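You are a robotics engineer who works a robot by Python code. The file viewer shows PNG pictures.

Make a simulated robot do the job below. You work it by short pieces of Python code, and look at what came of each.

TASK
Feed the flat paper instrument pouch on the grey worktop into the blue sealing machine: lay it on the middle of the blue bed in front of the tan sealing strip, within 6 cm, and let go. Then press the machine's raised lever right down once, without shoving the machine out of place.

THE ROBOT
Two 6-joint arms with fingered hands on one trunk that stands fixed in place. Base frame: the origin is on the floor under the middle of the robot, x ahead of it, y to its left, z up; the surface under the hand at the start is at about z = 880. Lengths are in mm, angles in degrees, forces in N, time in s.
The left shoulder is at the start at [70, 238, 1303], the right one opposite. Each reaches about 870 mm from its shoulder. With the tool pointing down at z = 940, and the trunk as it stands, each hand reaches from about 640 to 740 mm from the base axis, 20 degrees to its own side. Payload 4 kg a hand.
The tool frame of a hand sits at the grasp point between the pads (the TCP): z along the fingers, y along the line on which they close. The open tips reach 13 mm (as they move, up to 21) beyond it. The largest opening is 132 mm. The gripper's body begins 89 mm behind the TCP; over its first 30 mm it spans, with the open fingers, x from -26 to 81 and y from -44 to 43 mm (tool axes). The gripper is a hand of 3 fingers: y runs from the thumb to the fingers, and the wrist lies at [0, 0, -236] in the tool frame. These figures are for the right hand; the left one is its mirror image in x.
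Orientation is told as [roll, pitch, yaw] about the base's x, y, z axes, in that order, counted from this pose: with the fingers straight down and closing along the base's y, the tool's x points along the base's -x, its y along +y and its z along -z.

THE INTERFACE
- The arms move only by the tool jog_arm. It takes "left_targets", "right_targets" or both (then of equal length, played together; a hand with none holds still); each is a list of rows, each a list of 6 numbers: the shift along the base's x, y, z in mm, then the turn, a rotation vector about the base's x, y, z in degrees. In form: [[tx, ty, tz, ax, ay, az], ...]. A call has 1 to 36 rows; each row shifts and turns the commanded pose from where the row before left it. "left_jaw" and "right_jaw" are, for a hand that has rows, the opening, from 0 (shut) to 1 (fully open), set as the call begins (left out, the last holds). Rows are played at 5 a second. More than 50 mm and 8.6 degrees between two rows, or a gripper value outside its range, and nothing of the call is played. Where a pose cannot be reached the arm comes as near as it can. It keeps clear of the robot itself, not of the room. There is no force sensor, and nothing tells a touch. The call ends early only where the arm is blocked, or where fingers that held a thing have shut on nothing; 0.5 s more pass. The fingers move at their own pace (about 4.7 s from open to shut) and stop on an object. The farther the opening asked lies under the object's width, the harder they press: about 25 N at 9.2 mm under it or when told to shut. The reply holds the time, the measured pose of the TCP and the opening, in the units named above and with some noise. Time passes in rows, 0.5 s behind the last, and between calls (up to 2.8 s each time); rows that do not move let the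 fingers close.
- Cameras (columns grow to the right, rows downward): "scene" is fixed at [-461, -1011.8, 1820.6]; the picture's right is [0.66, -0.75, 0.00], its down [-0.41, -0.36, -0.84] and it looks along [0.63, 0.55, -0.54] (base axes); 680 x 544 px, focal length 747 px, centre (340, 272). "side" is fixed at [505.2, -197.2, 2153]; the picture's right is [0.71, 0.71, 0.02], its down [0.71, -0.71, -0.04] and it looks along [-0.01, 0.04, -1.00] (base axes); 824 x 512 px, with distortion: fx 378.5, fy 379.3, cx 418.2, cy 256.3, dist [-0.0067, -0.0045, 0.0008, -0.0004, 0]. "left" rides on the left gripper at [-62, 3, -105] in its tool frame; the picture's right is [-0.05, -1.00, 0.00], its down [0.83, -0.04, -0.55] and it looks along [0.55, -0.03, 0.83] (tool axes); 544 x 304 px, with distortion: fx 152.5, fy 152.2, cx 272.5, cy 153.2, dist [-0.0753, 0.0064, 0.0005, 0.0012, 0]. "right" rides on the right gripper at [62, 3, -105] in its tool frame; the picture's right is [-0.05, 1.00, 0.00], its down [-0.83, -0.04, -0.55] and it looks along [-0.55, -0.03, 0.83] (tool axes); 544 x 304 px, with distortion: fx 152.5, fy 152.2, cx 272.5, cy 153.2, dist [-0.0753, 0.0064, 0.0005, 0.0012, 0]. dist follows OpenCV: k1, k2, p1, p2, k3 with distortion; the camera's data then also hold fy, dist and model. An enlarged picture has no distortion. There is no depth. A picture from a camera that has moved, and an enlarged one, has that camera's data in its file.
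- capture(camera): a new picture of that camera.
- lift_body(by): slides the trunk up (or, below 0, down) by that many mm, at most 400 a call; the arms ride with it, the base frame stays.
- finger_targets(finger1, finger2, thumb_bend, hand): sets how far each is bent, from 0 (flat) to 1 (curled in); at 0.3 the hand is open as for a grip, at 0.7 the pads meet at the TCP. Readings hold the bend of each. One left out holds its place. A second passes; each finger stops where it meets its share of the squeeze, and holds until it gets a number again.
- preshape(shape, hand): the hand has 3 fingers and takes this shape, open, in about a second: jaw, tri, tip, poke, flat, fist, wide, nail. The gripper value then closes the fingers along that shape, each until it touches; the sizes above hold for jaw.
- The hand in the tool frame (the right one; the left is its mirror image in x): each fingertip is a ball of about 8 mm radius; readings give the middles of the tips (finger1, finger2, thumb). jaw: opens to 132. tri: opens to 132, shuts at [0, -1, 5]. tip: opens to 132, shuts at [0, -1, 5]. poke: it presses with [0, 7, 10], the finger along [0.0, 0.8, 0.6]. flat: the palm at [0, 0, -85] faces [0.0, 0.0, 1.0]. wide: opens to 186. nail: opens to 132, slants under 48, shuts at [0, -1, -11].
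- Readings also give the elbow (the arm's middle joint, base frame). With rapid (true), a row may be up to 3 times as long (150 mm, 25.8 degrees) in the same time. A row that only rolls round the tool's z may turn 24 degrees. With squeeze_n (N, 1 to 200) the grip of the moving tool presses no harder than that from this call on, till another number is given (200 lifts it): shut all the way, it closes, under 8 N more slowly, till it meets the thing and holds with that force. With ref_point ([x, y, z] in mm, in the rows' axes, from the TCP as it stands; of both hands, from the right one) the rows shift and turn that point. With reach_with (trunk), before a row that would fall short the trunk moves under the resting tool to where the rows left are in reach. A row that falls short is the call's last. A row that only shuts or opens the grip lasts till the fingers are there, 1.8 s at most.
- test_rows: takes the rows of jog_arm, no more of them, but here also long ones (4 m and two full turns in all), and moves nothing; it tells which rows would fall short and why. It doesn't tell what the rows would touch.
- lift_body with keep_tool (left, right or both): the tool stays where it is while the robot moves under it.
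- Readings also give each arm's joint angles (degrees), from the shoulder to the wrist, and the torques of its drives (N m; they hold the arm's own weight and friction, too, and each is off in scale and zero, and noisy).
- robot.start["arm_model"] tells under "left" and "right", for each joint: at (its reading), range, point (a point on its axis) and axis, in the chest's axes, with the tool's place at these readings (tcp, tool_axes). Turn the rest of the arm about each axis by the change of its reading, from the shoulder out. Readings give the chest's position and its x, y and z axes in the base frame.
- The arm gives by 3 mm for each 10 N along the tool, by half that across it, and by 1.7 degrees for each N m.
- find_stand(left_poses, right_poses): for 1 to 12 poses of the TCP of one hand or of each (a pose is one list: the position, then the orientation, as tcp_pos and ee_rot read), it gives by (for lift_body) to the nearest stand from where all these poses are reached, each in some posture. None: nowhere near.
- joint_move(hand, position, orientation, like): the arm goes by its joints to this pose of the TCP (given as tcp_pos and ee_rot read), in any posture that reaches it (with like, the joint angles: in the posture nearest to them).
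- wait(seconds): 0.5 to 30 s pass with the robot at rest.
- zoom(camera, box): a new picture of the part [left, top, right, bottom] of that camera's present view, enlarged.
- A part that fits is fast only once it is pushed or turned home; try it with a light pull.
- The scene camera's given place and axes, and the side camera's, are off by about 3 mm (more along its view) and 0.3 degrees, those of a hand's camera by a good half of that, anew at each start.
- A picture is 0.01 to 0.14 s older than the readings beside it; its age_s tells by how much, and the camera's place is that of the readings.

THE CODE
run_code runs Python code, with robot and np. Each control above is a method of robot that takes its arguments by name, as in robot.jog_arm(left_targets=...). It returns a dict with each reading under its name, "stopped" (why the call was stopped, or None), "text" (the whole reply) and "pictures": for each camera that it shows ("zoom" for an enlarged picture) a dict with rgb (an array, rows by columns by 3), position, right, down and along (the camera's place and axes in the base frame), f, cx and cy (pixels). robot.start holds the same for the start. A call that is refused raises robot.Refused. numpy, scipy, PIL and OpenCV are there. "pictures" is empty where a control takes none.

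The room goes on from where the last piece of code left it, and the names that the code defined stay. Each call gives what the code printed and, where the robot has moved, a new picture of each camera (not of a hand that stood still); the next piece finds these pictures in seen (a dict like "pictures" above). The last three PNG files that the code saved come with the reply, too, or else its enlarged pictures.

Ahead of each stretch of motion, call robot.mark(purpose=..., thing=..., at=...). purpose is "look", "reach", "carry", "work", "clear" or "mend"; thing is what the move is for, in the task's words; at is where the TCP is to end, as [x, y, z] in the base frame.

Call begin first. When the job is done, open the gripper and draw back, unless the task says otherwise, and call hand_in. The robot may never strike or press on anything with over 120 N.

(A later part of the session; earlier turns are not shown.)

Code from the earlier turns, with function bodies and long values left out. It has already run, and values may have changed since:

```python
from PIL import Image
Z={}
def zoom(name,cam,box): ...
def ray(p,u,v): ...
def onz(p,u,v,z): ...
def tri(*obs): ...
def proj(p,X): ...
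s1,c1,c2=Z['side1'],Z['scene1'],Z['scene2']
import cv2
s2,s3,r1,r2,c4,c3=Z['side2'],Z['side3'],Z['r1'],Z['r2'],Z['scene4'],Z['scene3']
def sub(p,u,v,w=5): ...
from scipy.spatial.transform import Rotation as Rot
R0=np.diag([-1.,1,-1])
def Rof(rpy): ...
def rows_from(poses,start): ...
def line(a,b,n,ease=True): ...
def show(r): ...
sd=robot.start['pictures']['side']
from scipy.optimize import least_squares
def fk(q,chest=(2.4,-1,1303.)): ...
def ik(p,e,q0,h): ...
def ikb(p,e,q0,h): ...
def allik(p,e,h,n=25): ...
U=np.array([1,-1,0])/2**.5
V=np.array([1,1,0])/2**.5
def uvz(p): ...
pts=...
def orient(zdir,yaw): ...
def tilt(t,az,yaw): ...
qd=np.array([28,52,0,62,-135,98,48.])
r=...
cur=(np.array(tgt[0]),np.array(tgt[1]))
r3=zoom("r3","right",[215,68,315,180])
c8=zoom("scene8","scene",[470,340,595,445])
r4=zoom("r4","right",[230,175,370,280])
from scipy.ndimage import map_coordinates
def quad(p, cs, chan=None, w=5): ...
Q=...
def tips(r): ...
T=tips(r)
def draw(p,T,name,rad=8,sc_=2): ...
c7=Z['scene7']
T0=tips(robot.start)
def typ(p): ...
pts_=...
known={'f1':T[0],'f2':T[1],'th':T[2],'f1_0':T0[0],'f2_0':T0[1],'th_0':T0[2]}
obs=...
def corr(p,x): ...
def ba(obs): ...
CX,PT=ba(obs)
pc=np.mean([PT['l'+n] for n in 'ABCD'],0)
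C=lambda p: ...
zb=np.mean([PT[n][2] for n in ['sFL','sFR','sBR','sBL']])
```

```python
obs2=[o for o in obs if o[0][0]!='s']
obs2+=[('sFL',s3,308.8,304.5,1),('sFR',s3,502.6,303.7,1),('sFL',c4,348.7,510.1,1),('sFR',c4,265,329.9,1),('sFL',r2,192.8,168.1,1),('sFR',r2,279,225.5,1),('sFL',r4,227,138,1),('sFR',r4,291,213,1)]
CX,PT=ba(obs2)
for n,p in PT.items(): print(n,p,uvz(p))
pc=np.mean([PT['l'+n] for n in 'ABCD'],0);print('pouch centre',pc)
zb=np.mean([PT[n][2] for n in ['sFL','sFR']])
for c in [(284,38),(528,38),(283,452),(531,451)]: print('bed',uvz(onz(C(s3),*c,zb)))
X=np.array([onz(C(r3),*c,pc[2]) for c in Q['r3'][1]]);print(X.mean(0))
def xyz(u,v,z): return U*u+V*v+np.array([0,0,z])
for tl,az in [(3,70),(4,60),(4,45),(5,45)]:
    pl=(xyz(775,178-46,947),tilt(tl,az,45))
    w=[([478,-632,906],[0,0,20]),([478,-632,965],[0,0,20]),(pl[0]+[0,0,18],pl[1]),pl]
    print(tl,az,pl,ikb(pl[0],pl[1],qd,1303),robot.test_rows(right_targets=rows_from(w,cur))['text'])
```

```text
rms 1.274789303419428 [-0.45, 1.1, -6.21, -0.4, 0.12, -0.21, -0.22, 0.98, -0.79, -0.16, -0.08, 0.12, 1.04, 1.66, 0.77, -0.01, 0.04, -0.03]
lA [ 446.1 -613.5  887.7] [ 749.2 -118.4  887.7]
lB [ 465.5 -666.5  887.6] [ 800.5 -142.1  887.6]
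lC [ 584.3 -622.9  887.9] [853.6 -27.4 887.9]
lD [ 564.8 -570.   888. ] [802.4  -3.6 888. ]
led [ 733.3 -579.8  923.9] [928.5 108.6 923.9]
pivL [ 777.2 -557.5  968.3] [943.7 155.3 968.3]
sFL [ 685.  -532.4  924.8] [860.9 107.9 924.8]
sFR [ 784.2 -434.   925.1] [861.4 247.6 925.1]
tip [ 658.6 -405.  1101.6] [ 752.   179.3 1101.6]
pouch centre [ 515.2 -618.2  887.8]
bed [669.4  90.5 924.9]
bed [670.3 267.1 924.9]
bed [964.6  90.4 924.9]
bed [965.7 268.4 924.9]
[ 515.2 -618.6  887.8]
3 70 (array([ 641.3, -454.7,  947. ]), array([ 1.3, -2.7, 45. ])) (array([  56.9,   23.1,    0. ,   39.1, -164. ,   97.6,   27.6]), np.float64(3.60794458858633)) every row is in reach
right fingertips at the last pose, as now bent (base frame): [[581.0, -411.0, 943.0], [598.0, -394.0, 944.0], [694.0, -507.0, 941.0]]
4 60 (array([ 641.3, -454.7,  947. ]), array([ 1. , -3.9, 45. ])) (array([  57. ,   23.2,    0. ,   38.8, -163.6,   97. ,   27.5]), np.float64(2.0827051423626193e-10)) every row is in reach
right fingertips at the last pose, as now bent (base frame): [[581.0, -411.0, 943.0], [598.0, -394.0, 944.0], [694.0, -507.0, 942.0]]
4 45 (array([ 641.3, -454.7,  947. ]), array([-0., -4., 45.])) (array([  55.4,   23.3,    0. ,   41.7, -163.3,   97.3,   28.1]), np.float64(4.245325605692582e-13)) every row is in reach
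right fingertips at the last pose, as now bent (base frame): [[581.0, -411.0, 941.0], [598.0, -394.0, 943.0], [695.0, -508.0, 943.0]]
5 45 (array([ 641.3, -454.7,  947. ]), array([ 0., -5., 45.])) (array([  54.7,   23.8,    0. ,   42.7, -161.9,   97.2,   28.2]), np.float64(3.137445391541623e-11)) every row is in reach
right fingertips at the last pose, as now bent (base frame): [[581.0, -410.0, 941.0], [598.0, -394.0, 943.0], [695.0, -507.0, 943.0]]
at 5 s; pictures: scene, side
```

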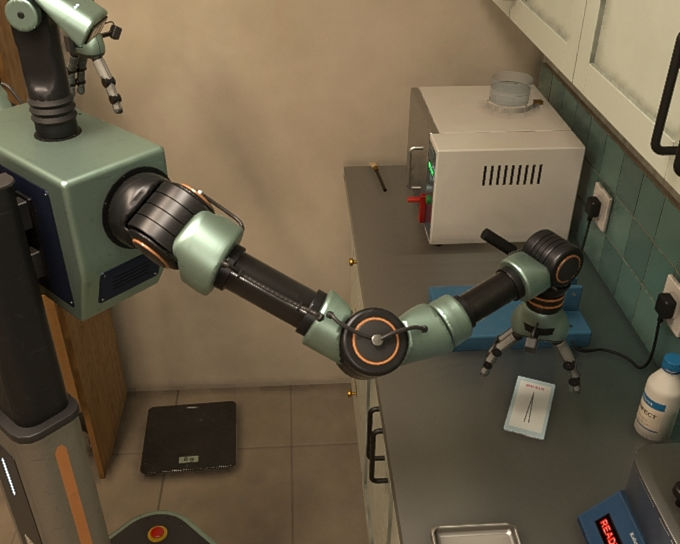

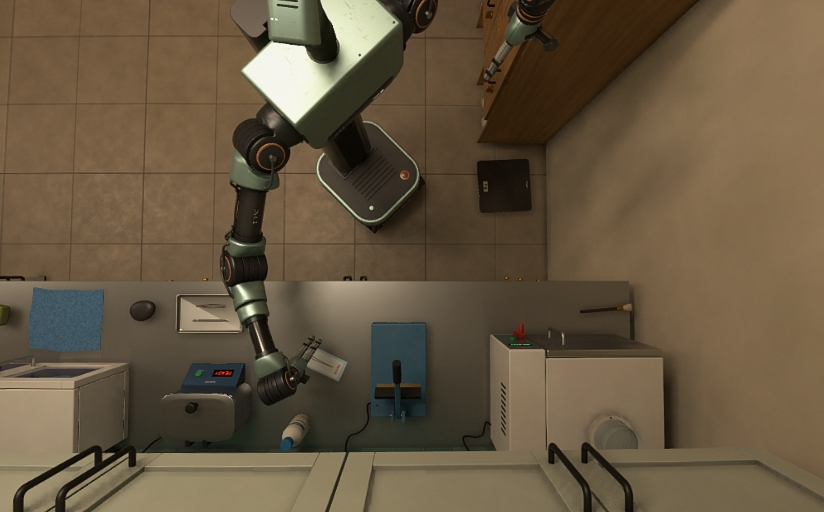

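```python
def go(poses,**kw):
    global cur,r
    r=robot.jog_arm(right_targets=rows_from(poses,cur),**kw)
    cur=(np.array(poses[-1][0],float),np.array(poses[-1][1],float));show(r);print('cmd',cur);print('tips',tips(r))
    return r
robot.mark(purpose="reach",thing="paper instrument pouch",at=[484,-630,905])
go(line(cur,([484.3,-630.2,913],[0,0,20.2]),9),right_jaw=82/132)
r5=zoom("r5","right",[180,40,360,210])
c9=zoom("scene9","scene",[470,365,585,450])
```

```text
stopped None
time 6.7
right_tcp_pos [485.3, -629.8, 913.1]
right_ee_rot [0.0, 0.0, 20.0]
right_opening 82.0
right_bend [0.45, 0.45, 0.45]
right_fingertips [[11.7, 49.2, 6.4], [-11.7, 49.3, 6.0], [-0.5, -50.0, 3.4]]
right_joint angles [30.6, 48.9, 0.0, 56.6, -139.1, 96.3, 45.4]
right_joint torques [9.33, 11.54, -0.38, 3.78, 0.03, -0.13, 0.0]
right_elbow [202.7, -477.3, 1137.5]
chest position [3.1, -1.1, 1302.9]
cmd (array([ 484.3, -630.2,  913. ]), array([ 0. ,  0. , 20.2]))
tips [[ 457.5 -587.6  906.7]
 [ 479.4 -579.5  907.1]
 [ 502.9 -676.6  909.7]]
r5 {'position': array([ 424.1, -648.6, 1018.5]), 'right': array([-0.3,  1. ,  0. ]), 'down': array([0.8, 0.2, 0.6]), 'along': array([ 0.5,  0.2, -0.8]), 'f': 257.1, 'cx': 277.5, 'cy': 207.1, 'age_s': 0.111, 'rgb': (307, 544, 3)}
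scene9 {'position': array([ -461. , -1011.8,  1820.6]), 'right': array([ 0.7, -0.8,  0. ]), 'down': array([-0.4, -0.4, -0.8]), 'along': array([ 0.6,  0.6, -0.5]), 'f': 4418.9, 'cx': -768.7, 'cy': -529.2, 'age_s': 0.103, 'rgb': (544, 680, 3)}
at 7 s; pictures: scene, right, side, r5.png, scene9.png
```

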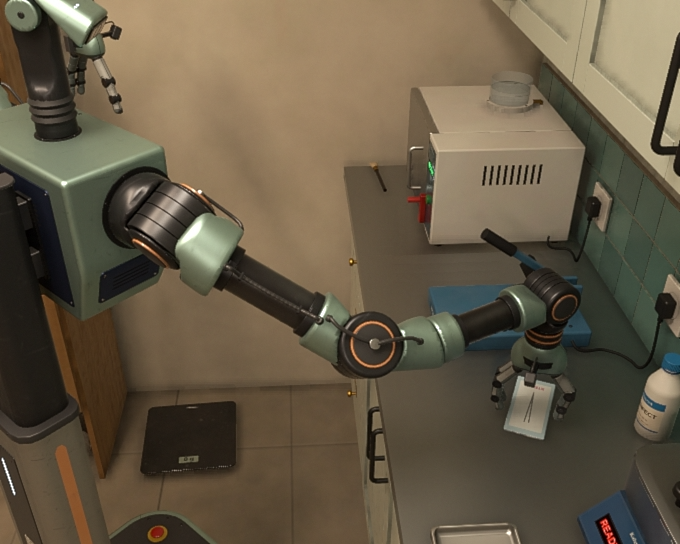

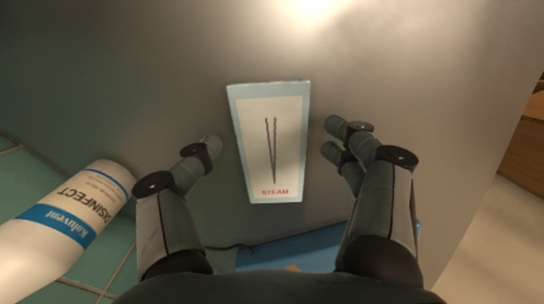

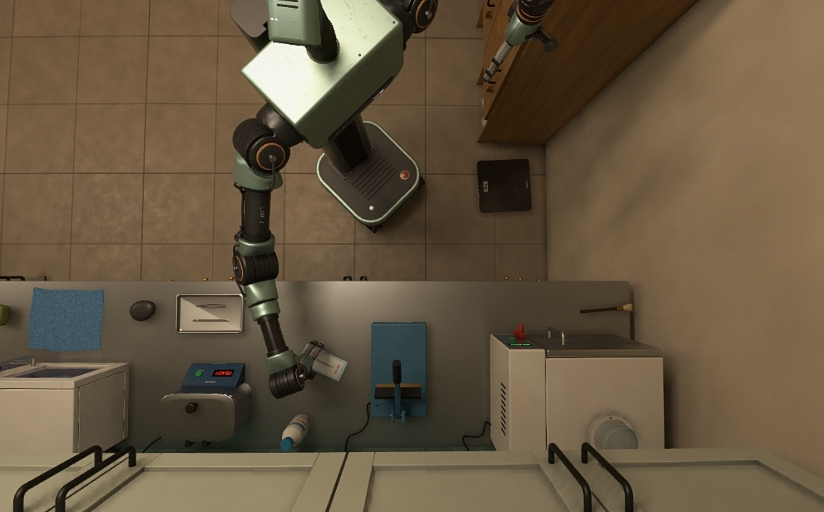

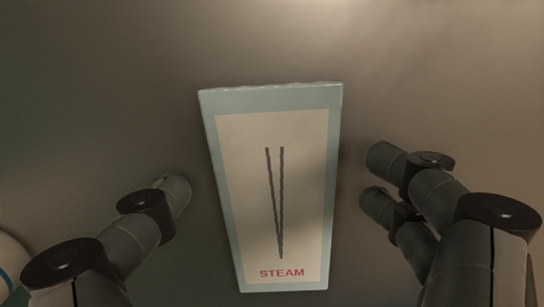

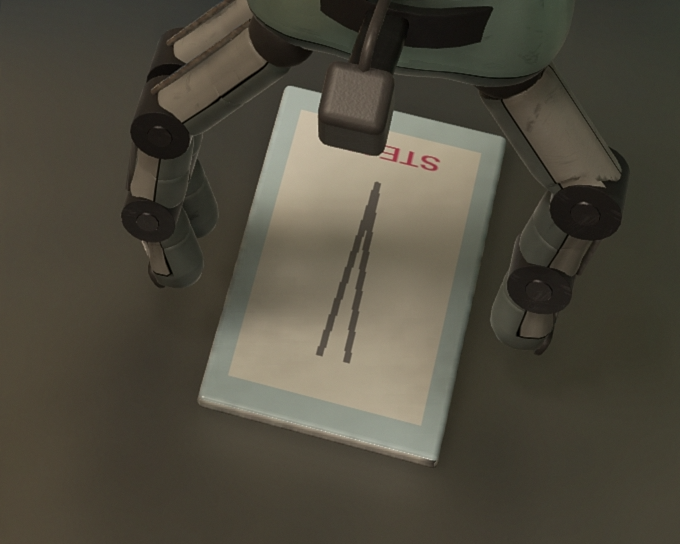

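```python
q5=quad(r5,[(329,108),(214,114),(246,284),(321,281)],w=3);print(q5)
T2=tips(r)
known.update({'f1_2':T2[0],'f2_2':T2[1],'th_2':T2[2]})
obs3=obs2+[('l'+n,r5,*c,0.5) for n,c in zip('ABCD',q5)]+[('f1_2',c9,176,261,3),('th_2',c9,521,319,3),('f1_2',r5,382,157.5,1.5),('f2_2',r5,374.5,201,1.5),('th_2',r5,173,190,1.5)]
CX,PT=ba(obs3)
for n,p in PT.items(): print(n,p,uvz(p))
pc=np.mean([PT['l'+n] for n in 'ABCD'],0);print('pouch centre',pc)
for z in [886,888,890]:
    X=np.array([onz(C(r5),*c,z) for c in q5]);d=(X[2]+X[3]-X[0]-X[1])
    print('  ',X.mean(0),np.round([np.linalg.norm(X[i]-X[(i+1)%4]) for i in range(4)],2),round(np.degrees(np.arctan2(d[1],d[0])),2),(Rof(r['right_ee_rot']).as_matrix()@R0).T@(X.mean(0)-r['right_tcp_pos']))
draw(C(c9),T2,'o1.png');draw(C(r5),T2,'o2.png')
```

```text
[[328.4 107.9]
 [213.8 114.8]
 [245.8 283.7]
 [319.6 280.8]]
rms 1.2015964828166412 [-0.43, 0.29, -7.62, -0.45, 0.12, -0.29, -0.04, 0.64, -1.25, -0.2, -0.05, 0.05, 0.74, 2.08, 2.15, -0.04, 0.04, -0.07]
lA [ 447.6 -613.8  886.2] [ 750.5 -117.5  886.2]
lB [ 467.2 -666.9  886.1] [ 801.9 -141.2  886.1]
lC [ 586.  -623.2  886.5] [855.  -26.3 886.5]
lD [ 566.5 -570.1  886.5] [803.7  -2.6 886.5]
led [ 735.2 -579.8  922.6] [929.9 109.9 922.6]
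pivL [ 779.  -557.4  967.1] [945.  156.7 967.1]
sFL [ 686.8 -532.4  923.5] [862.1 109.2 923.5]
sFR [ 786.  -433.8  923.6] [862.5 249.1 923.6]
tip [ 659.8 -404.7 1100.7] [ 752.7  180.4 1100.7]
pouch centre [ 516.8 -618.5  886.3]
   [ 517.3 -618.8  886. ] [ 56.8 126.8  56.8 126.8] 20.32 [-33.8  -0.6  27.1]
   [ 515.9 -619.3  888. ] [ 55.9 124.9  55.9 124.9] 20.32 [-32.4  -0.6  25.1]
   [ 514.5 -619.7  890. ] [ 55.1 122.9  55.1 123. ] 20.32 [-30.9  -0.5  23.1]
at 7 s; pictures: o1.png, o2.png
```

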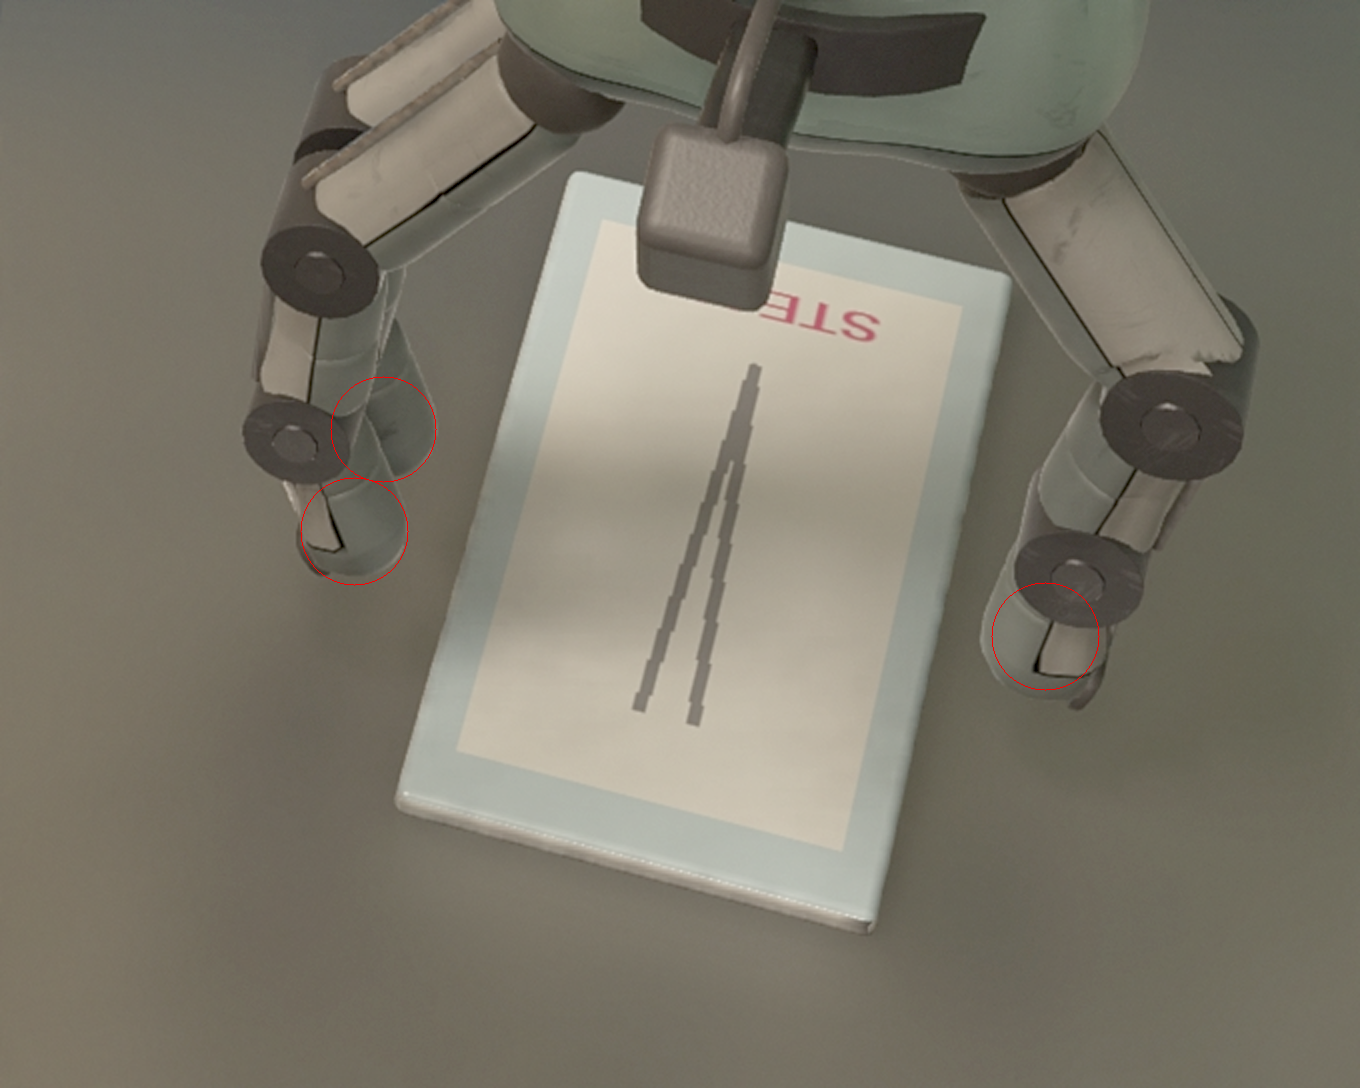

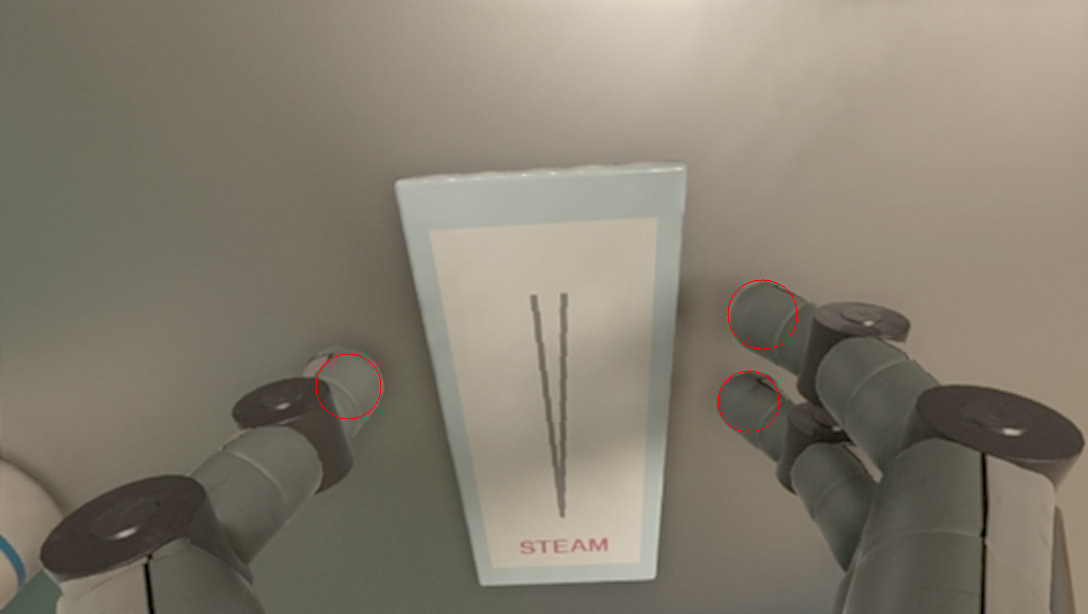

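```python
robot.mark(purpose="reach",thing="paper instrument pouch",at=[485,-630,895])
go(line(cur,([484.8,-630.4,895.3],[1.1,0,20.3]),5),right_jaw=77/132)
r6=zoom("r6","right",[190,60,360,215])
c10=zoom("scene10","scene",[470,365,585,450])
```

```text
stopped None
time 8.1
right_tcp_pos [484.4, -630.7, 895.3]
right_ee_rot [1.2, 0.4, 20.5]
right_opening 76.2
right_bend [0.47, 0.47, 0.47]
right_fingertips [[11.3, 45.9, 5.8], [-11.8, 46.2, 5.7], [-0.9, -46.6, 4.5]]
right_joint angles [32.5, 47.1, 0.0, 51.7, -141.2, 94.7, 42.5]
right_joint torques [9.85, 11.55, -0.53, 3.31, 0.07, -0.16, -0.09]
right_elbow [212.4, -471.0, 1137.0]
chest position [3.1, -1.1, 1302.9]
cmd (array([ 484.8, -630.4,  895.3]), array([ 1.1,  0. , 20.3]))
tips [[ 457.7 -591.6  890.5]
 [ 479.2 -583.2  890.5]
 [ 501.5 -673.9  889.8]]
r6 {'position': array([ 426.2, -651.3, 1000.1]), 'right': array([-0.3,  1. ,  0. ]), 'down': array([0.8, 0.2, 0.5]), 'along': array([ 0.5,  0.2, -0.8]), 'f': 287.4, 'cx': 267.3, 'cy': 186.1, 'age_s': 0.111, 'rgb': (307, 544, 3)}
scene10 {'position': array([ -461. , -1011.8,  1820.6]), 'right': array([ 0.7, -0.8,  0. ]), 'down': array([-0.4, -0.4, -0.8]), 'along': array([ 0.6,  0.6, -0.5]), 'f': 4418.9, 'cx': -768.7, 'cy': -529.2, 'age_s': 0.103, 'rgb': (544, 680, 3)}
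at 8 s; pictures: scene, right, side, r6.png, scene10.png
```

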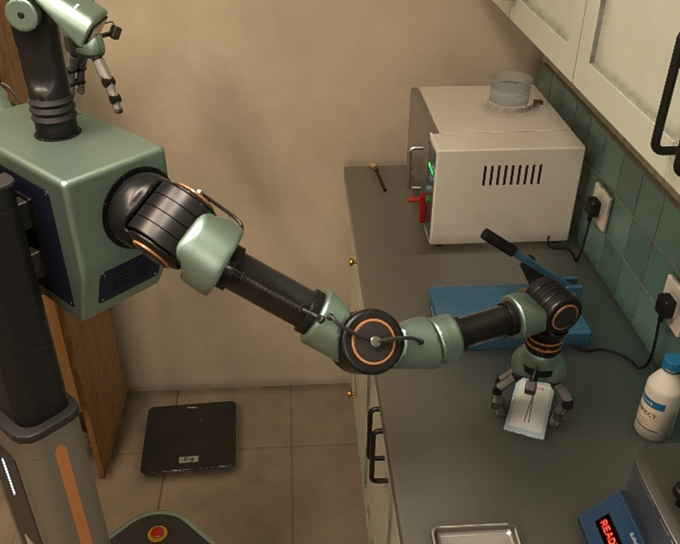

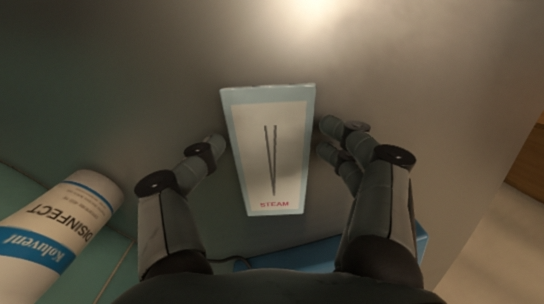

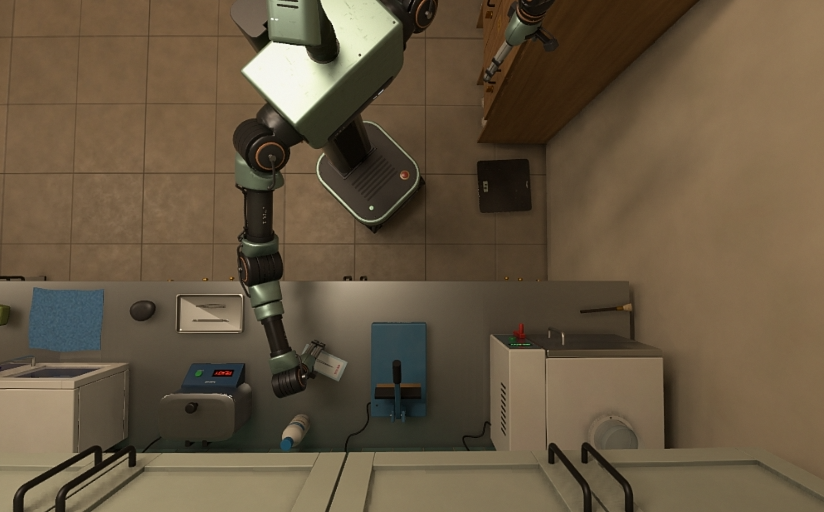

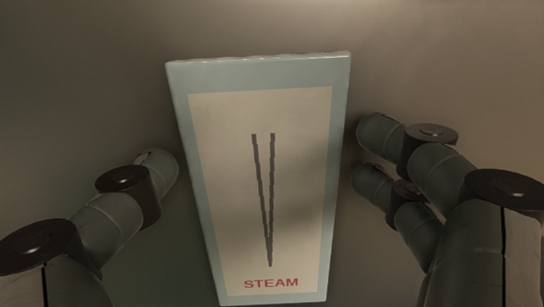

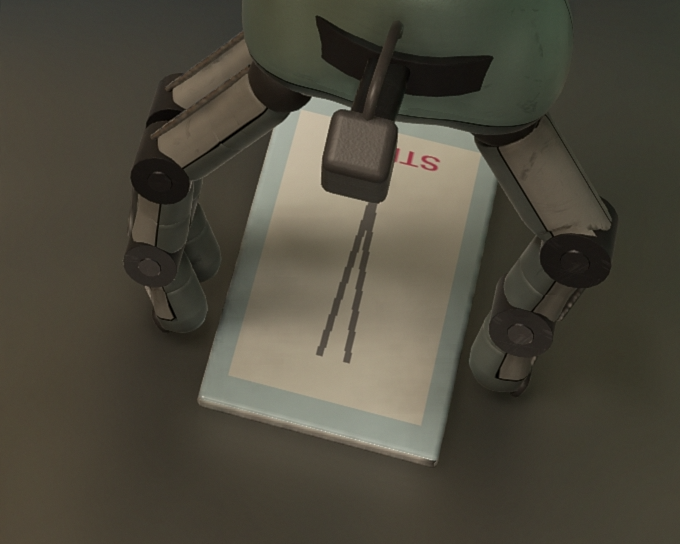

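```python
t0=np.array(r['right_joint torques'])
for i in range(3):
    go([(cur[0]+[0,0,-1.5],cur[1])])
    dt=np.array(r['right_joint torques'])-t0;print('dtorque',dt.round(2).tolist())
    if dt[0]+dt[1]<-1.2: break
r6=zoom("r6","right",[190,60,360,215])
c10=zoom("scene10","scene",[480,385,575,445])
```

```text
stopped None
time 8.6
right_tcp_pos [485.2, -629.6, 893.7]
right_ee_rot [1.0, 0.3, 20.4]
right_opening 76.2
right_bend [0.47, 0.47, 0.47]
right_fingertips [[11.3, 45.9, 5.8], [-11.8, 46.2, 5.7], [-0.9, -46.6, 4.5]]
right_joint angles [32.6, 47.0, 0.0, 51.5, -141.4, 94.6, 42.4]
right_joint torques [9.91, 10.49, -0.47, 3.83, 0.01, -0.14, 0.0]
right_elbow [214.3, -471.1, 1135.4]
chest position [3.0, -1.0, 1302.9]
cmd (array([ 484.8, -630.4,  893.8]), array([ 1.1,  0. , 20.3]))
tips [[ 458.6 -590.4  888.8]
 [ 480.1 -582.1  888.7]
 [ 502.2 -672.9  888.4]]
dtorque [0.06, -1.06, 0.06, 0.52, -0.06, 0.02, 0.09]
stopped None
time 9.3
right_tcp_pos [485.0, -629.2, 893.3]
right_ee_rot [0.8, 0.2, 20.5]
right_opening 76.4
right_bend [0.47, 0.47, 0.47]
right_fingertips [[11.3, 45.9, 5.8], [-11.6, 45.4, 5.3], [-0.3, -48.1, 3.2]]
right_joint angles [32.3, 47.1, 0.0, 51.7, -141.2, 94.3, 42.4]
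right_joint torques [8.72, 10.4, -0.32, 1.88, -0.08, 0.16, -0.03]
right_elbow [212.0, -470.5, 1134.6]
chest position [1.6, -0.6, 1303.2]
cmd (array([ 484.8, -630.4,  892.3]), array([ 1.1,  0. , 20.3]))
tips [[ 458.3 -590.1  888.2]
 [ 479.9 -582.6  888.6]
 [ 502.1 -674.1  889.4]]
dtorque [-1.13, -1.15, 0.21, -1.43, -0.15, 0.32, 0.06]
r6 {'position': array([ 426.6, -650.9,  998.4]), 'right': array([-0.3,  1. ,  0. ]), 'down': array([0.8, 0.2, 0.6]), 'along': array([ 0.5,  0.2, -0.8]), 'f': 287.4, 'cx': 267.3, 'cy': 186.1, 'age_s': 0.095, 'rgb': (307, 544, 3)}
scene10 {'position': array([ -461. , -1011.8,  1820.6]), 'right': array([ 0.7, -0.8,  0. ]), 'down': array([-0.4, -0.4, -0.8]), 'along': array([ 0.6,  0.6, -0.5]), 'f': 5349.2, 'cx': -1002.1, 'cy': -751.6, 'age_s': 0.12, 'rgb': (544, 680, 3)}
at 9 s; pictures: scene, side, r6.png, scene10.png
```

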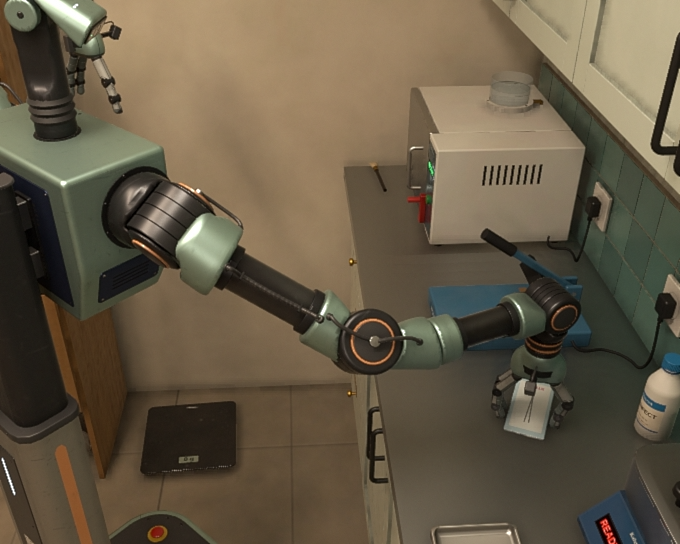

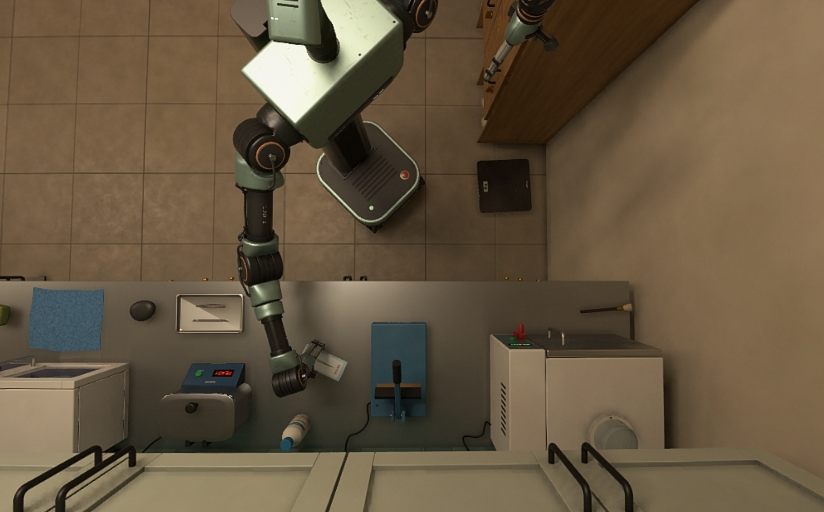

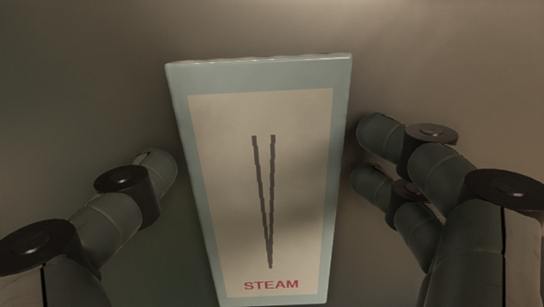

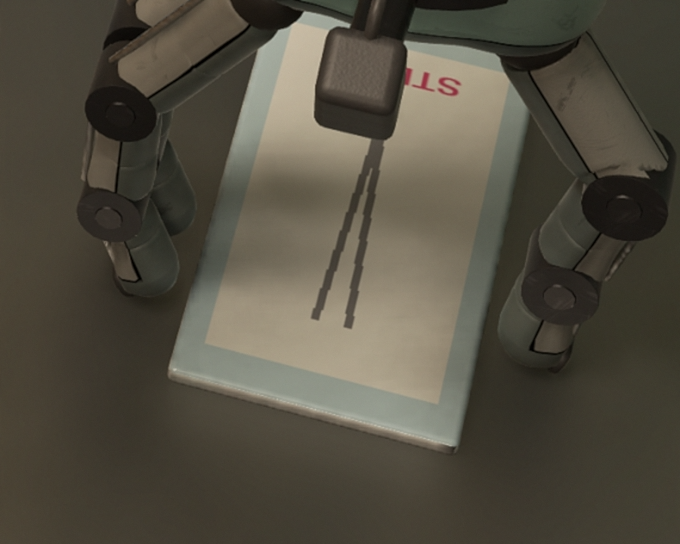

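```python
robot.mark(purpose="reach",thing="paper instrument pouch",at=[485,-630,893])
go([cur],right_jaw=0.0,squeeze_n=10)
print(r['text'][:300])
r7=zoom("r7","right",[190,60,360,215])
c11=zoom("scene11","scene",[480,385,575,445])
```

```text
stopped None
time 10.7
right_tcp_pos [484.9, -629.6, 893.7]
right_ee_rot [0.8, 0.3, 20.5]
right_opening 62.9
right_bend [0.51, 0.51, 0.5]
right_fingertips [[12.2, 38.4, 4.9], [-11.8, 39.0, 4.8], [0.4, -42.1, 4.0]]
right_joint angles [32.5, 47.0, 0.0, 51.5, -141.4, 94.3, 42.4]
right_joint torques [8.73, 9.14, -0.51, 2.82, 0.13, -0.06, -0.02]
right_elbow [213.3, -473.5, 1134.0]
chest position [1.2, -0.6, 1303.1]
cmd (array([ 484.8, -630.4,  892.3]), array([ 1.1,  0. , 20.3]))
tips [[ 460.  -597.9  889.4]
 [ 482.3 -588.9  889.4]
 [ 499.2 -669.1  889.1]]
time: 10.7
left_tcp_pos: [312.8, 326.5, 1284.6]
left_ee_rot: [0.0, 0.1, 0.1]
left_opening: 131.9
left_shape: jaw
left_bend: [0.3, 0.3, 0.3]
left_fingertips: [[-11.8, 74.7, 4.6], [13.0, 74.2, 4.7], [-0.1, -75.6, 4.2]]
left_joint angles: [19.1, 145.2, 0.0, 126.9, -33.4, 78.2, -69.6]
left_joint torques
r7 {'position': array([ 426.5, -651.2,  998.9]), 'right': array([-0.3,  1. ,  0. ]), 'down': array([0.8, 0.2, 0.6]), 'along': array([ 0.5,  0.2, -0.8]), 'f': 287.4, 'cx': 267.3, 'cy': 186.1, 'age_s': 0.112, 'rgb': (307, 544, 3)}
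scene11 {'position': array([ -461. , -1011.8,  1820.6]), 'right': array([ 0.7, -0.8,  0. ]), 'down': array([-0.4, -0.4, -0.8]), 'along': array([ 0.6,  0.6, -0.5]), 'f': 5349.2, 'cx': -1002.1, 'cy': -751.6, 'age_s': 0.103, 'rgb': (544, 680, 3)}
at 11 s; pictures: scene, right, side, r7.png, scene11.png
```

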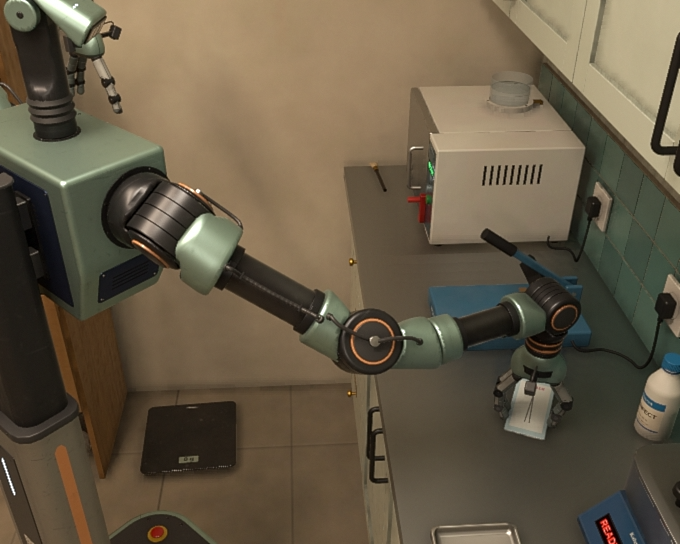

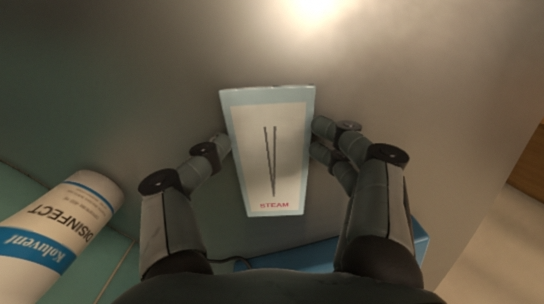

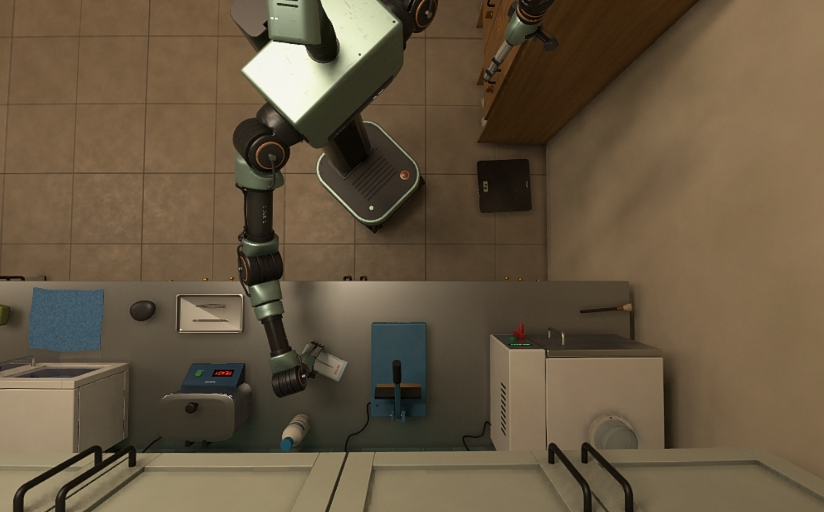

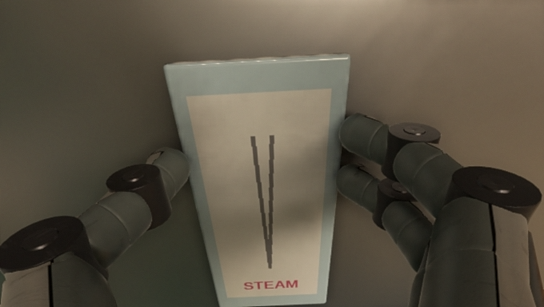

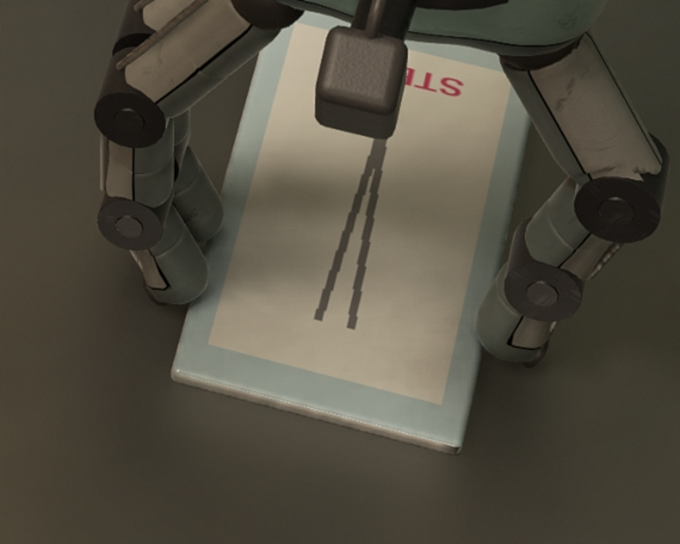

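```python
robot.mark(purpose="carry",thing="paper instrument pouch",at=[645,-451,936])
go([(cur[0]+[0,0,h],cur[1]) for h in (2,5,9,13)])
r8=zoom("r8","right",[190,60,360,215])
c12=zoom("scene12","scene",[480,385,575,445])
```

```text
stopped stopped in row 4 (right hand): the held thing left the tool; the commanded pose is now the measured one
time 12.0
right_tcp_pos [484.4, -629.5, 904.7]
right_ee_rot [0.9, 0.3, 20.6]
right_opening 39.1
right_bend [0.58, 0.58, 0.58]
right_fingertips [[12.5, 28.0, 4.8], [-11.6, 26.7, 5.0], [-0.5, -28.8, 3.7]]
right_joint angles [32.5, 47.9, 0.0, 53.3, -140.6, 96.1, 43.1]
right_joint torques [10.54, 10.35, -0.61, 3.24, -0.11, -0.12, -0.03]
right_elbow [207.9, -475.7, 1138.0]
chest position [3.2, 0.0, 1302.1]
cmd (array([ 484.8, -630.4,  905.3]), array([ 1.1,  0. , 20.3]))
tips [[ 462.8 -607.6  900.4]
 [ 485.8 -600.4  900.1]
 [ 495.  -656.2  900.5]]
r8 {'position': array([ 427.5, -651.3, 1012.5]), 'right': array([-0.3,  1. ,  0. ]), 'down': array([0.8, 0.2, 0.6]), 'along': array([ 0.5,  0.2, -0.8]), 'f': 287.4, 'cx': 267.3, 'cy': 186.1, 'age_s': 0.092, 'rgb': (307, 544, 3)}
scene12 {'position': array([ -461. , -1011.8,  1820.6]), 'right': array([ 0.7, -0.8,  0. ]), 'down': array([-0.4, -0.4, -0.8]), 'along': array([ 0.6,  0.6, -0.5]), 'f': 5349.2, 'cx': -1002.1, 'cy': -751.6, 'age_s': 0.117, 'rgb': (544, 680, 3)}
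at 12 s; pictures: scene, right, side, r8.png, scene12.png
```

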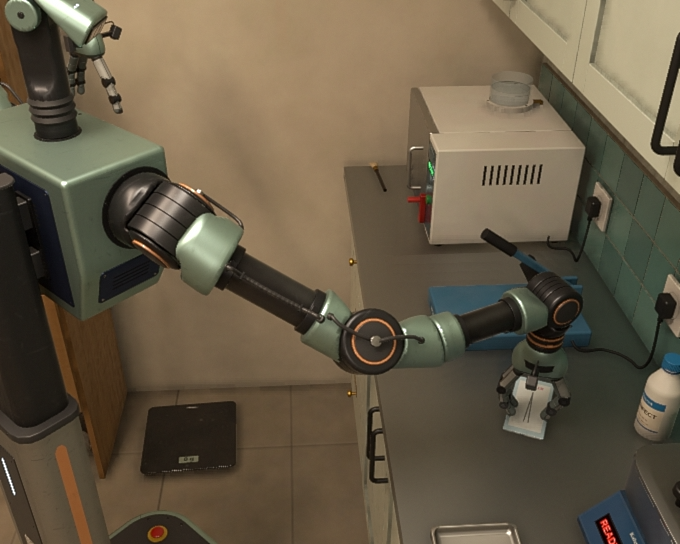

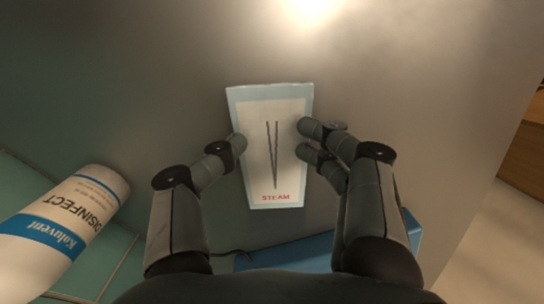

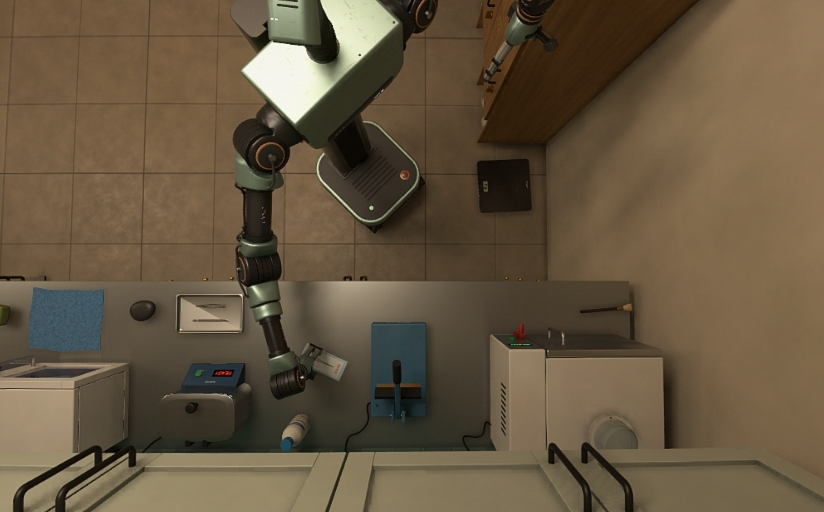

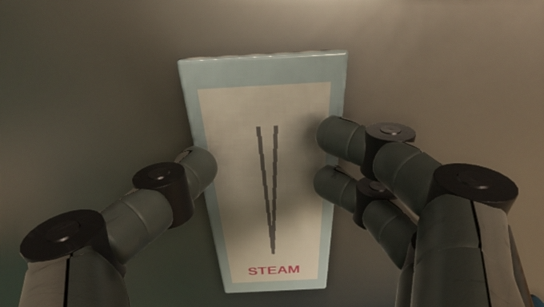

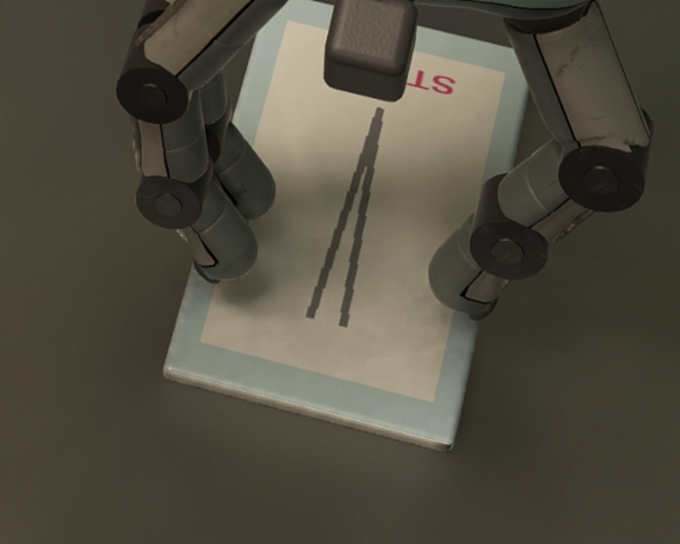

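```python
cur=(np.array([484.6,-629.9,904.8]),np.array([1.0,0.2,20.5]))
c13=zoom("scene13","scene",[470,340,595,445])
s4=zoom("side4","side",[230,255,440,395])
c14=zoom("scene14","scene",[320,370,540,544])
sdC=C(sd)
print(uvz(onz(sdC,400,281,880)),uvz(onz(sdC,300,281,880)))
```

```text
scene13 {'position': array([ -461. , -1011.8,  1820.6]), 'right': array([ 0.7, -0.8,  0. ]), 'down': array([-0.4, -0.4, -0.8]), 'along': array([ 0.6,  0.6, -0.5]), 'f': 3871.8, 'cx': -657.3, 'cy': -352.3, 'age_s': 0.117, 'rgb': (544, 680, 3)}
side4 {'position': array([ 505.2, -197.2, 2153. ]), 'right': array([0.7, 0.7, 0. ]), 'down': array([ 0.7, -0.7, -0. ]), 'along': array([-0.,  0., -1.]), 'f': 1381.3, 'cx': 716.1, 'cy': 5.1, 'age_s': 0.101, 'rgb': (511, 824, 3)}
scene14 {'position': array([ -461. , -1011.8,  1820.6]), 'right': array([ 0.7, -0.8,  0. ]), 'down': array([-0.4, -0.4, -0.8]), 'along': array([ 0.6,  0.6, -0.5]), 'f': 2309.9, 'cx': 61.8, 'cy': -296.7, 'age_s': 0.117, 'rgb': (544, 680, 3)}
[534.9 182.7 880. ] [ 534.3 -151.   880. ]
at 13 s; pictures: scene13.png, side4.png, scene14.png
```

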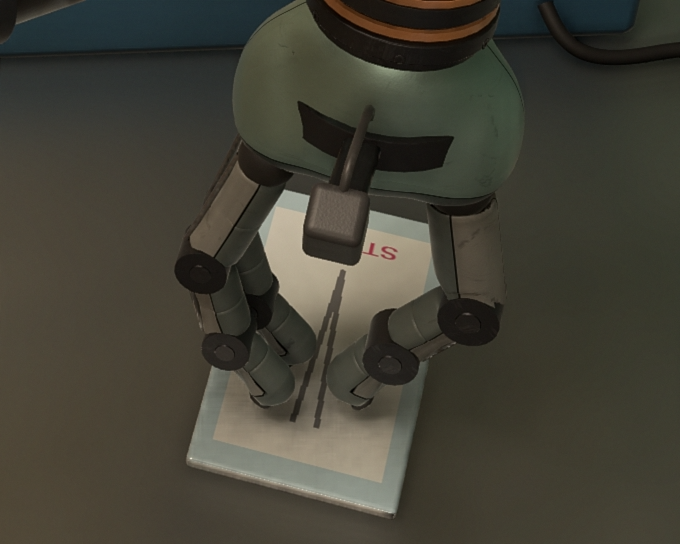

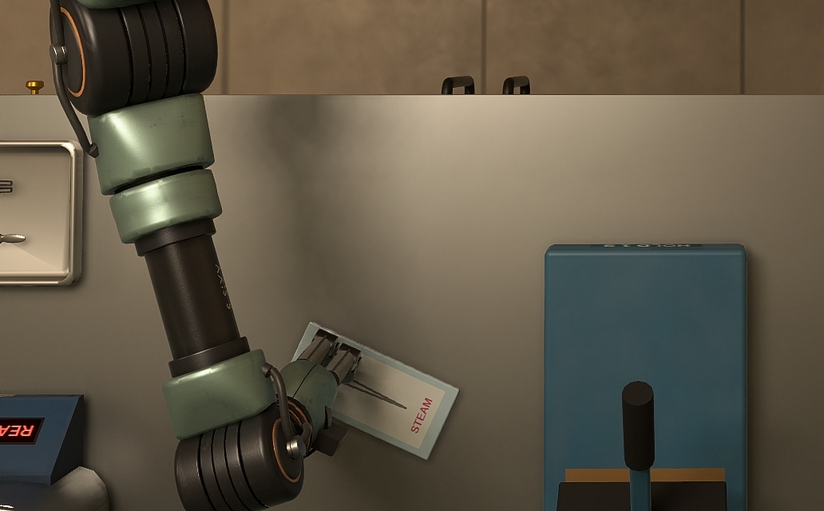

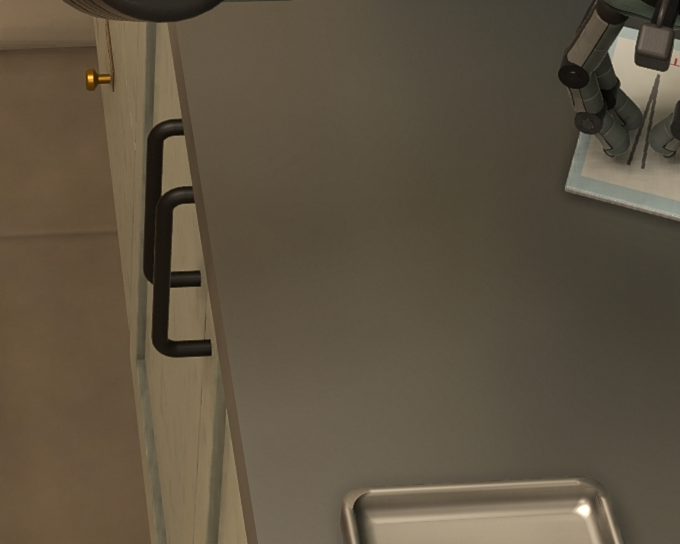

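```python
def side_or(beta,thumb_top=True,az=-45):
    b,a=np.radians([beta,az]);h=np.array([np.cos(a),np.sin(a),0]);Zv=np.array([0,0,1.])
    z=h*np.cos(b)-Zv*np.sin(b);up=h*np.sin(b)+Zv*np.cos(b)
    y=-up if thumb_top else up;x=np.cross(y,z)
    return Rot.from_matrix(np.array([x,y,z]).T@R0).as_euler('xyz',degrees=True)
qn=np.array([32.5,47.9,0,53.3,-140.6,96.1,43.1])
def chain(ws,q,h,a,n=5,pr=True):
    for b in ws:
        me=0
        for p,e in line(a,b,n,False):
            q,err=ikb(p,e,q,h);me=max(me,err)
        if pr: print('  ',uvz(b[0]),q,'err',round(me,1),'elbow',fk(q,np.array([2.4,-1,h]))[2][3])
        a=b
    return q
for dz in [0,100]:
  for v in [-180,-72,30]:
    print('dz',dz,'v',v)
    ws=[(xyz(565,v,893),[0,0,-45]),(xyz(520,v,930),side_or(60)),(xyz(450,v,886),side_or(15)),(xyz(505,v,884),side_or(15)),(xyz(505,v,990),side_or(15)),(xyz(655,180,940),side_or(15)),(xyz(690,180,940),side_or(45))]
    chain(ws,qn,1303+dz,cur)
```

```text
dz 0 v -180
   [ 565. -180.  893.] [-37.5  90.    0.  103.6 -99.2  60.8 151.4] err 65.7 elbow [  94.5 -558.9 1285.5]
   [ 520. -180.  930.] [ -57.5   94.5    0.   140.8 -164.    80.6  126.6] err 82.9 elbow [ 107.9 -558.  1291.9]
   [ 450. -180.  886.] [ -66.   119.8    0.   144.  -164.    99.4  160.3] err 191.3 elbow [ 228.2 -516.6 1341.3]
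   [ 505. -180.  884.] [ -66.   122.3    0.   143.7 -164.   100.9  162.1] err 185.9 elbow [ 239.1 -509.5 1346.1]
   [ 505. -180.  990.] [ -66.   125.5    0.   144.  -164.   109.4  165.3] err 157.7 elbow [ 252.8 -499.3 1352.3]
   [655. 180. 940.] [ -56.6  147.     0.   123.  -164.    68.2  165.4] err 172.8 elbow [ 311.4 -413.  1427. ]
   [690. 180. 940.] [ -55.4  147.     0.   112.1 -160.3   37.3  164. ] err 157.8 elbow [ 308.8 -413.  1432. ]
dz 0 v -72
   [565. -72. 893.] [ -29.8   86.4    0.   115.4 -106.8   64.9  163.2] err 0.0 elbow [  86.6 -558.3 1271.2]
   [520. -72. 930.] [ -46.    90.     0.   143.3 -159.    77.6  117.7] err 10.9 elbow [  91.4 -558.9 1282.1]
   [450. -72. 886.] [ -66.   136.4    0.   144.  -164.    93.   170.1] err 176.7 elbow [ 295.  -459.2 1371.1]
   [505. -72. 884.] [ -66.   137.1    0.   144.  -164.    95.6  170.7] err 170.3 elbow [ 297.2 -456.6 1372.1]
   [505. -72. 990.] [ -66.   139.4    0.   144.  -164.   104.1  172. ] err 135.7 elbow [ 305.2 -446.8 1375.7]
   [655. 180. 940.] [ -56.6  147.     0.   123.  -164.    68.2  165.4] err 172.8 elbow [ 311.4 -413.  1427. ]
   [690. 180. 940.] [ -55.4  147.     0.   112.1 -160.3   37.3  164. ] err 157.8 elbow [ 308.8 -413.  1432. ]
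dz 0 v 30
   [565.  30. 893.] [   3.9   35.2    0.   109.7 -142.3  109.9  146.9] err 0.0 elbow [ 118.7 -423.2 1044.4]
   [520.  30. 930.] [ -16.7   39.3    0.   138.4 -164.    99.7   67.9] err 36.5 elbow [  28.4 -441.4 1057.4]
   [450.  30. 886.] [ -66.   147.     0.   144.  -164.    89.8  172. ] err 186.7 elbow [ 328.3 -413.  1386. ]
   [505.  30. 884.] [ -66.   147.     0.   141.2 -164.    89.7  172. ] err 180.9 elbow [ 328.3 -413.  1386. ]
   [505.  30. 990.] [ -65.5  147.     0.   144.  -164.   101.1  172. ] err 148.7 elbow [ 327.6 -413.  1388.1]
   [655. 180. 940.] [ -56.6  147.     0.   123.  -164.    68.2  165.4] err 172.8 elbow [ 311.4 -413.  1427. ]
   [690. 180. 940.] [ -55.4  147.     0.   112.1 -160.3   37.3  164. ] err 157.8 elbow [ 308.8 -413.  1432. ]
dz 100 v -180
   [ 565. -180.  893.] [ -53.6   90.     0.   101.4 -104.8   38.3  153.6] err 4.3 elbow [  88.5 -558.9 1379.6]
   [ 520. -180.  930.] [ -59.1   84.7    0.   125.1 -164.    59.6  114.3] err 50.4 elbow [  60.9 -557.6 1362.9]
   [ 450. -180.  886.] [ -66.   114.3    0.   140.5 -164.    89.7  154.4] err 244.1 elbow [ 203.3 -530.5 1430.1]
   [ 505. -180.  884.] [ -66.   115.5    0.   134.5 -164.    85.6  153.9] err 240.3 elbow [ 208.8 -527.8 1432.6]
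   [ 505. -180.  990.] [ -66.   122.5    0.   144.  -164.   101.6  162.4] err 213.8 elbow [ 240.2 -508.7 1446.6]
   [655. 180. 940.] [ -65.6  147.     0.   115.5 -164.    62.4  168.9] err 216.9 elbow [ 327.8 -413.  1487.7]
   [690. 180. 940.] [ -65.5  147.     0.   104.6 -164.    33.   169.2] err 200.6 elbow [ 327.7 -413.  1488.1]
dz 100 v -72
   [565. -72. 893.] [ -16.6   49.     0.   102.6 -133.    82.   144.6] err 0.0 elbow [  39.7 -480.4 1193.5]
   [520. -72. 930.] [ -40.3   58.1    0.   128.9 -164.    70.9   85.7] err 30.2 elbow [ -16.  -510.5 1255. ]
   [450. -72. 886.] [ -66.   132.4    0.   143.3 -164.    86.   166.7] err 236.3 elbow [ 280.2 -475.1 1464.5]
   [505. -72. 884.] [ -66.   131.9    0.   137.6 -164.    82.9  165. ] err 232.4 elbow [ 278.4 -476.9 1463.7]
   [505. -72. 990.] [ -66.   137.3    0.   144.  -164.    96.   170.8] err 203.1 elbow [ 297.8 -456.  1472.4]
   [655. 180. 940.] [ -65.6  147.     0.   115.5 -164.    62.4  168.9] err 216.9 elbow [ 327.8 -413.  1487.7]
   [690. 180. 940.] [ -65.5  147.     0.   104.6 -164.    33.   169.2] err 200.6 elbow [ 327.7 -413.  1488.1]
dz 100 v 30
   [565.  30. 893.] [   0.6   26.7    0.    97.  -153.1   97.   138.2] err 0.0 elbow [ 104.1 -382.2 1117.5]
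   [520.  30. 930.] [ -22.1   35.7    0.   124.9 -164.    82.1   63.2] err 64.5 elbow [   0.9 -425.7 1151.2]
   [450.  30. 886.] [ -34.5  -18.     0.    93.3 -119.2  -43.1  -60. ] err 236.6 elbow [ -77.  -139.2 1135.3]
   [505.  30. 884.] [ -28.4  -10.8    0.    91.9 -107.   -43.   -67.1] err 0.0 elbow [ -52.4 -178.2 1112.3]
   [505.  30. 990.] [-36.3 -17.9   0.  116.2 -94.2 -36.3 -91.8] err 0.0 elbow [ -85.4 -140.  1139.8]
   [655. 180. 940.] [  4.4  -8.5   0.   74.5 -88.2 -46.2 -89.2] err 0.0 elbow [ 125.2 -191.2 1089.8]
   [690. 180. 940.] [  14.5    0.6    0.    82.   -32.7  -65.4 -129.5] err 0.0 elbow [ 180.2 -241.8 1100.9]
at 13 s; pictures: none, as the robot has not moved
```

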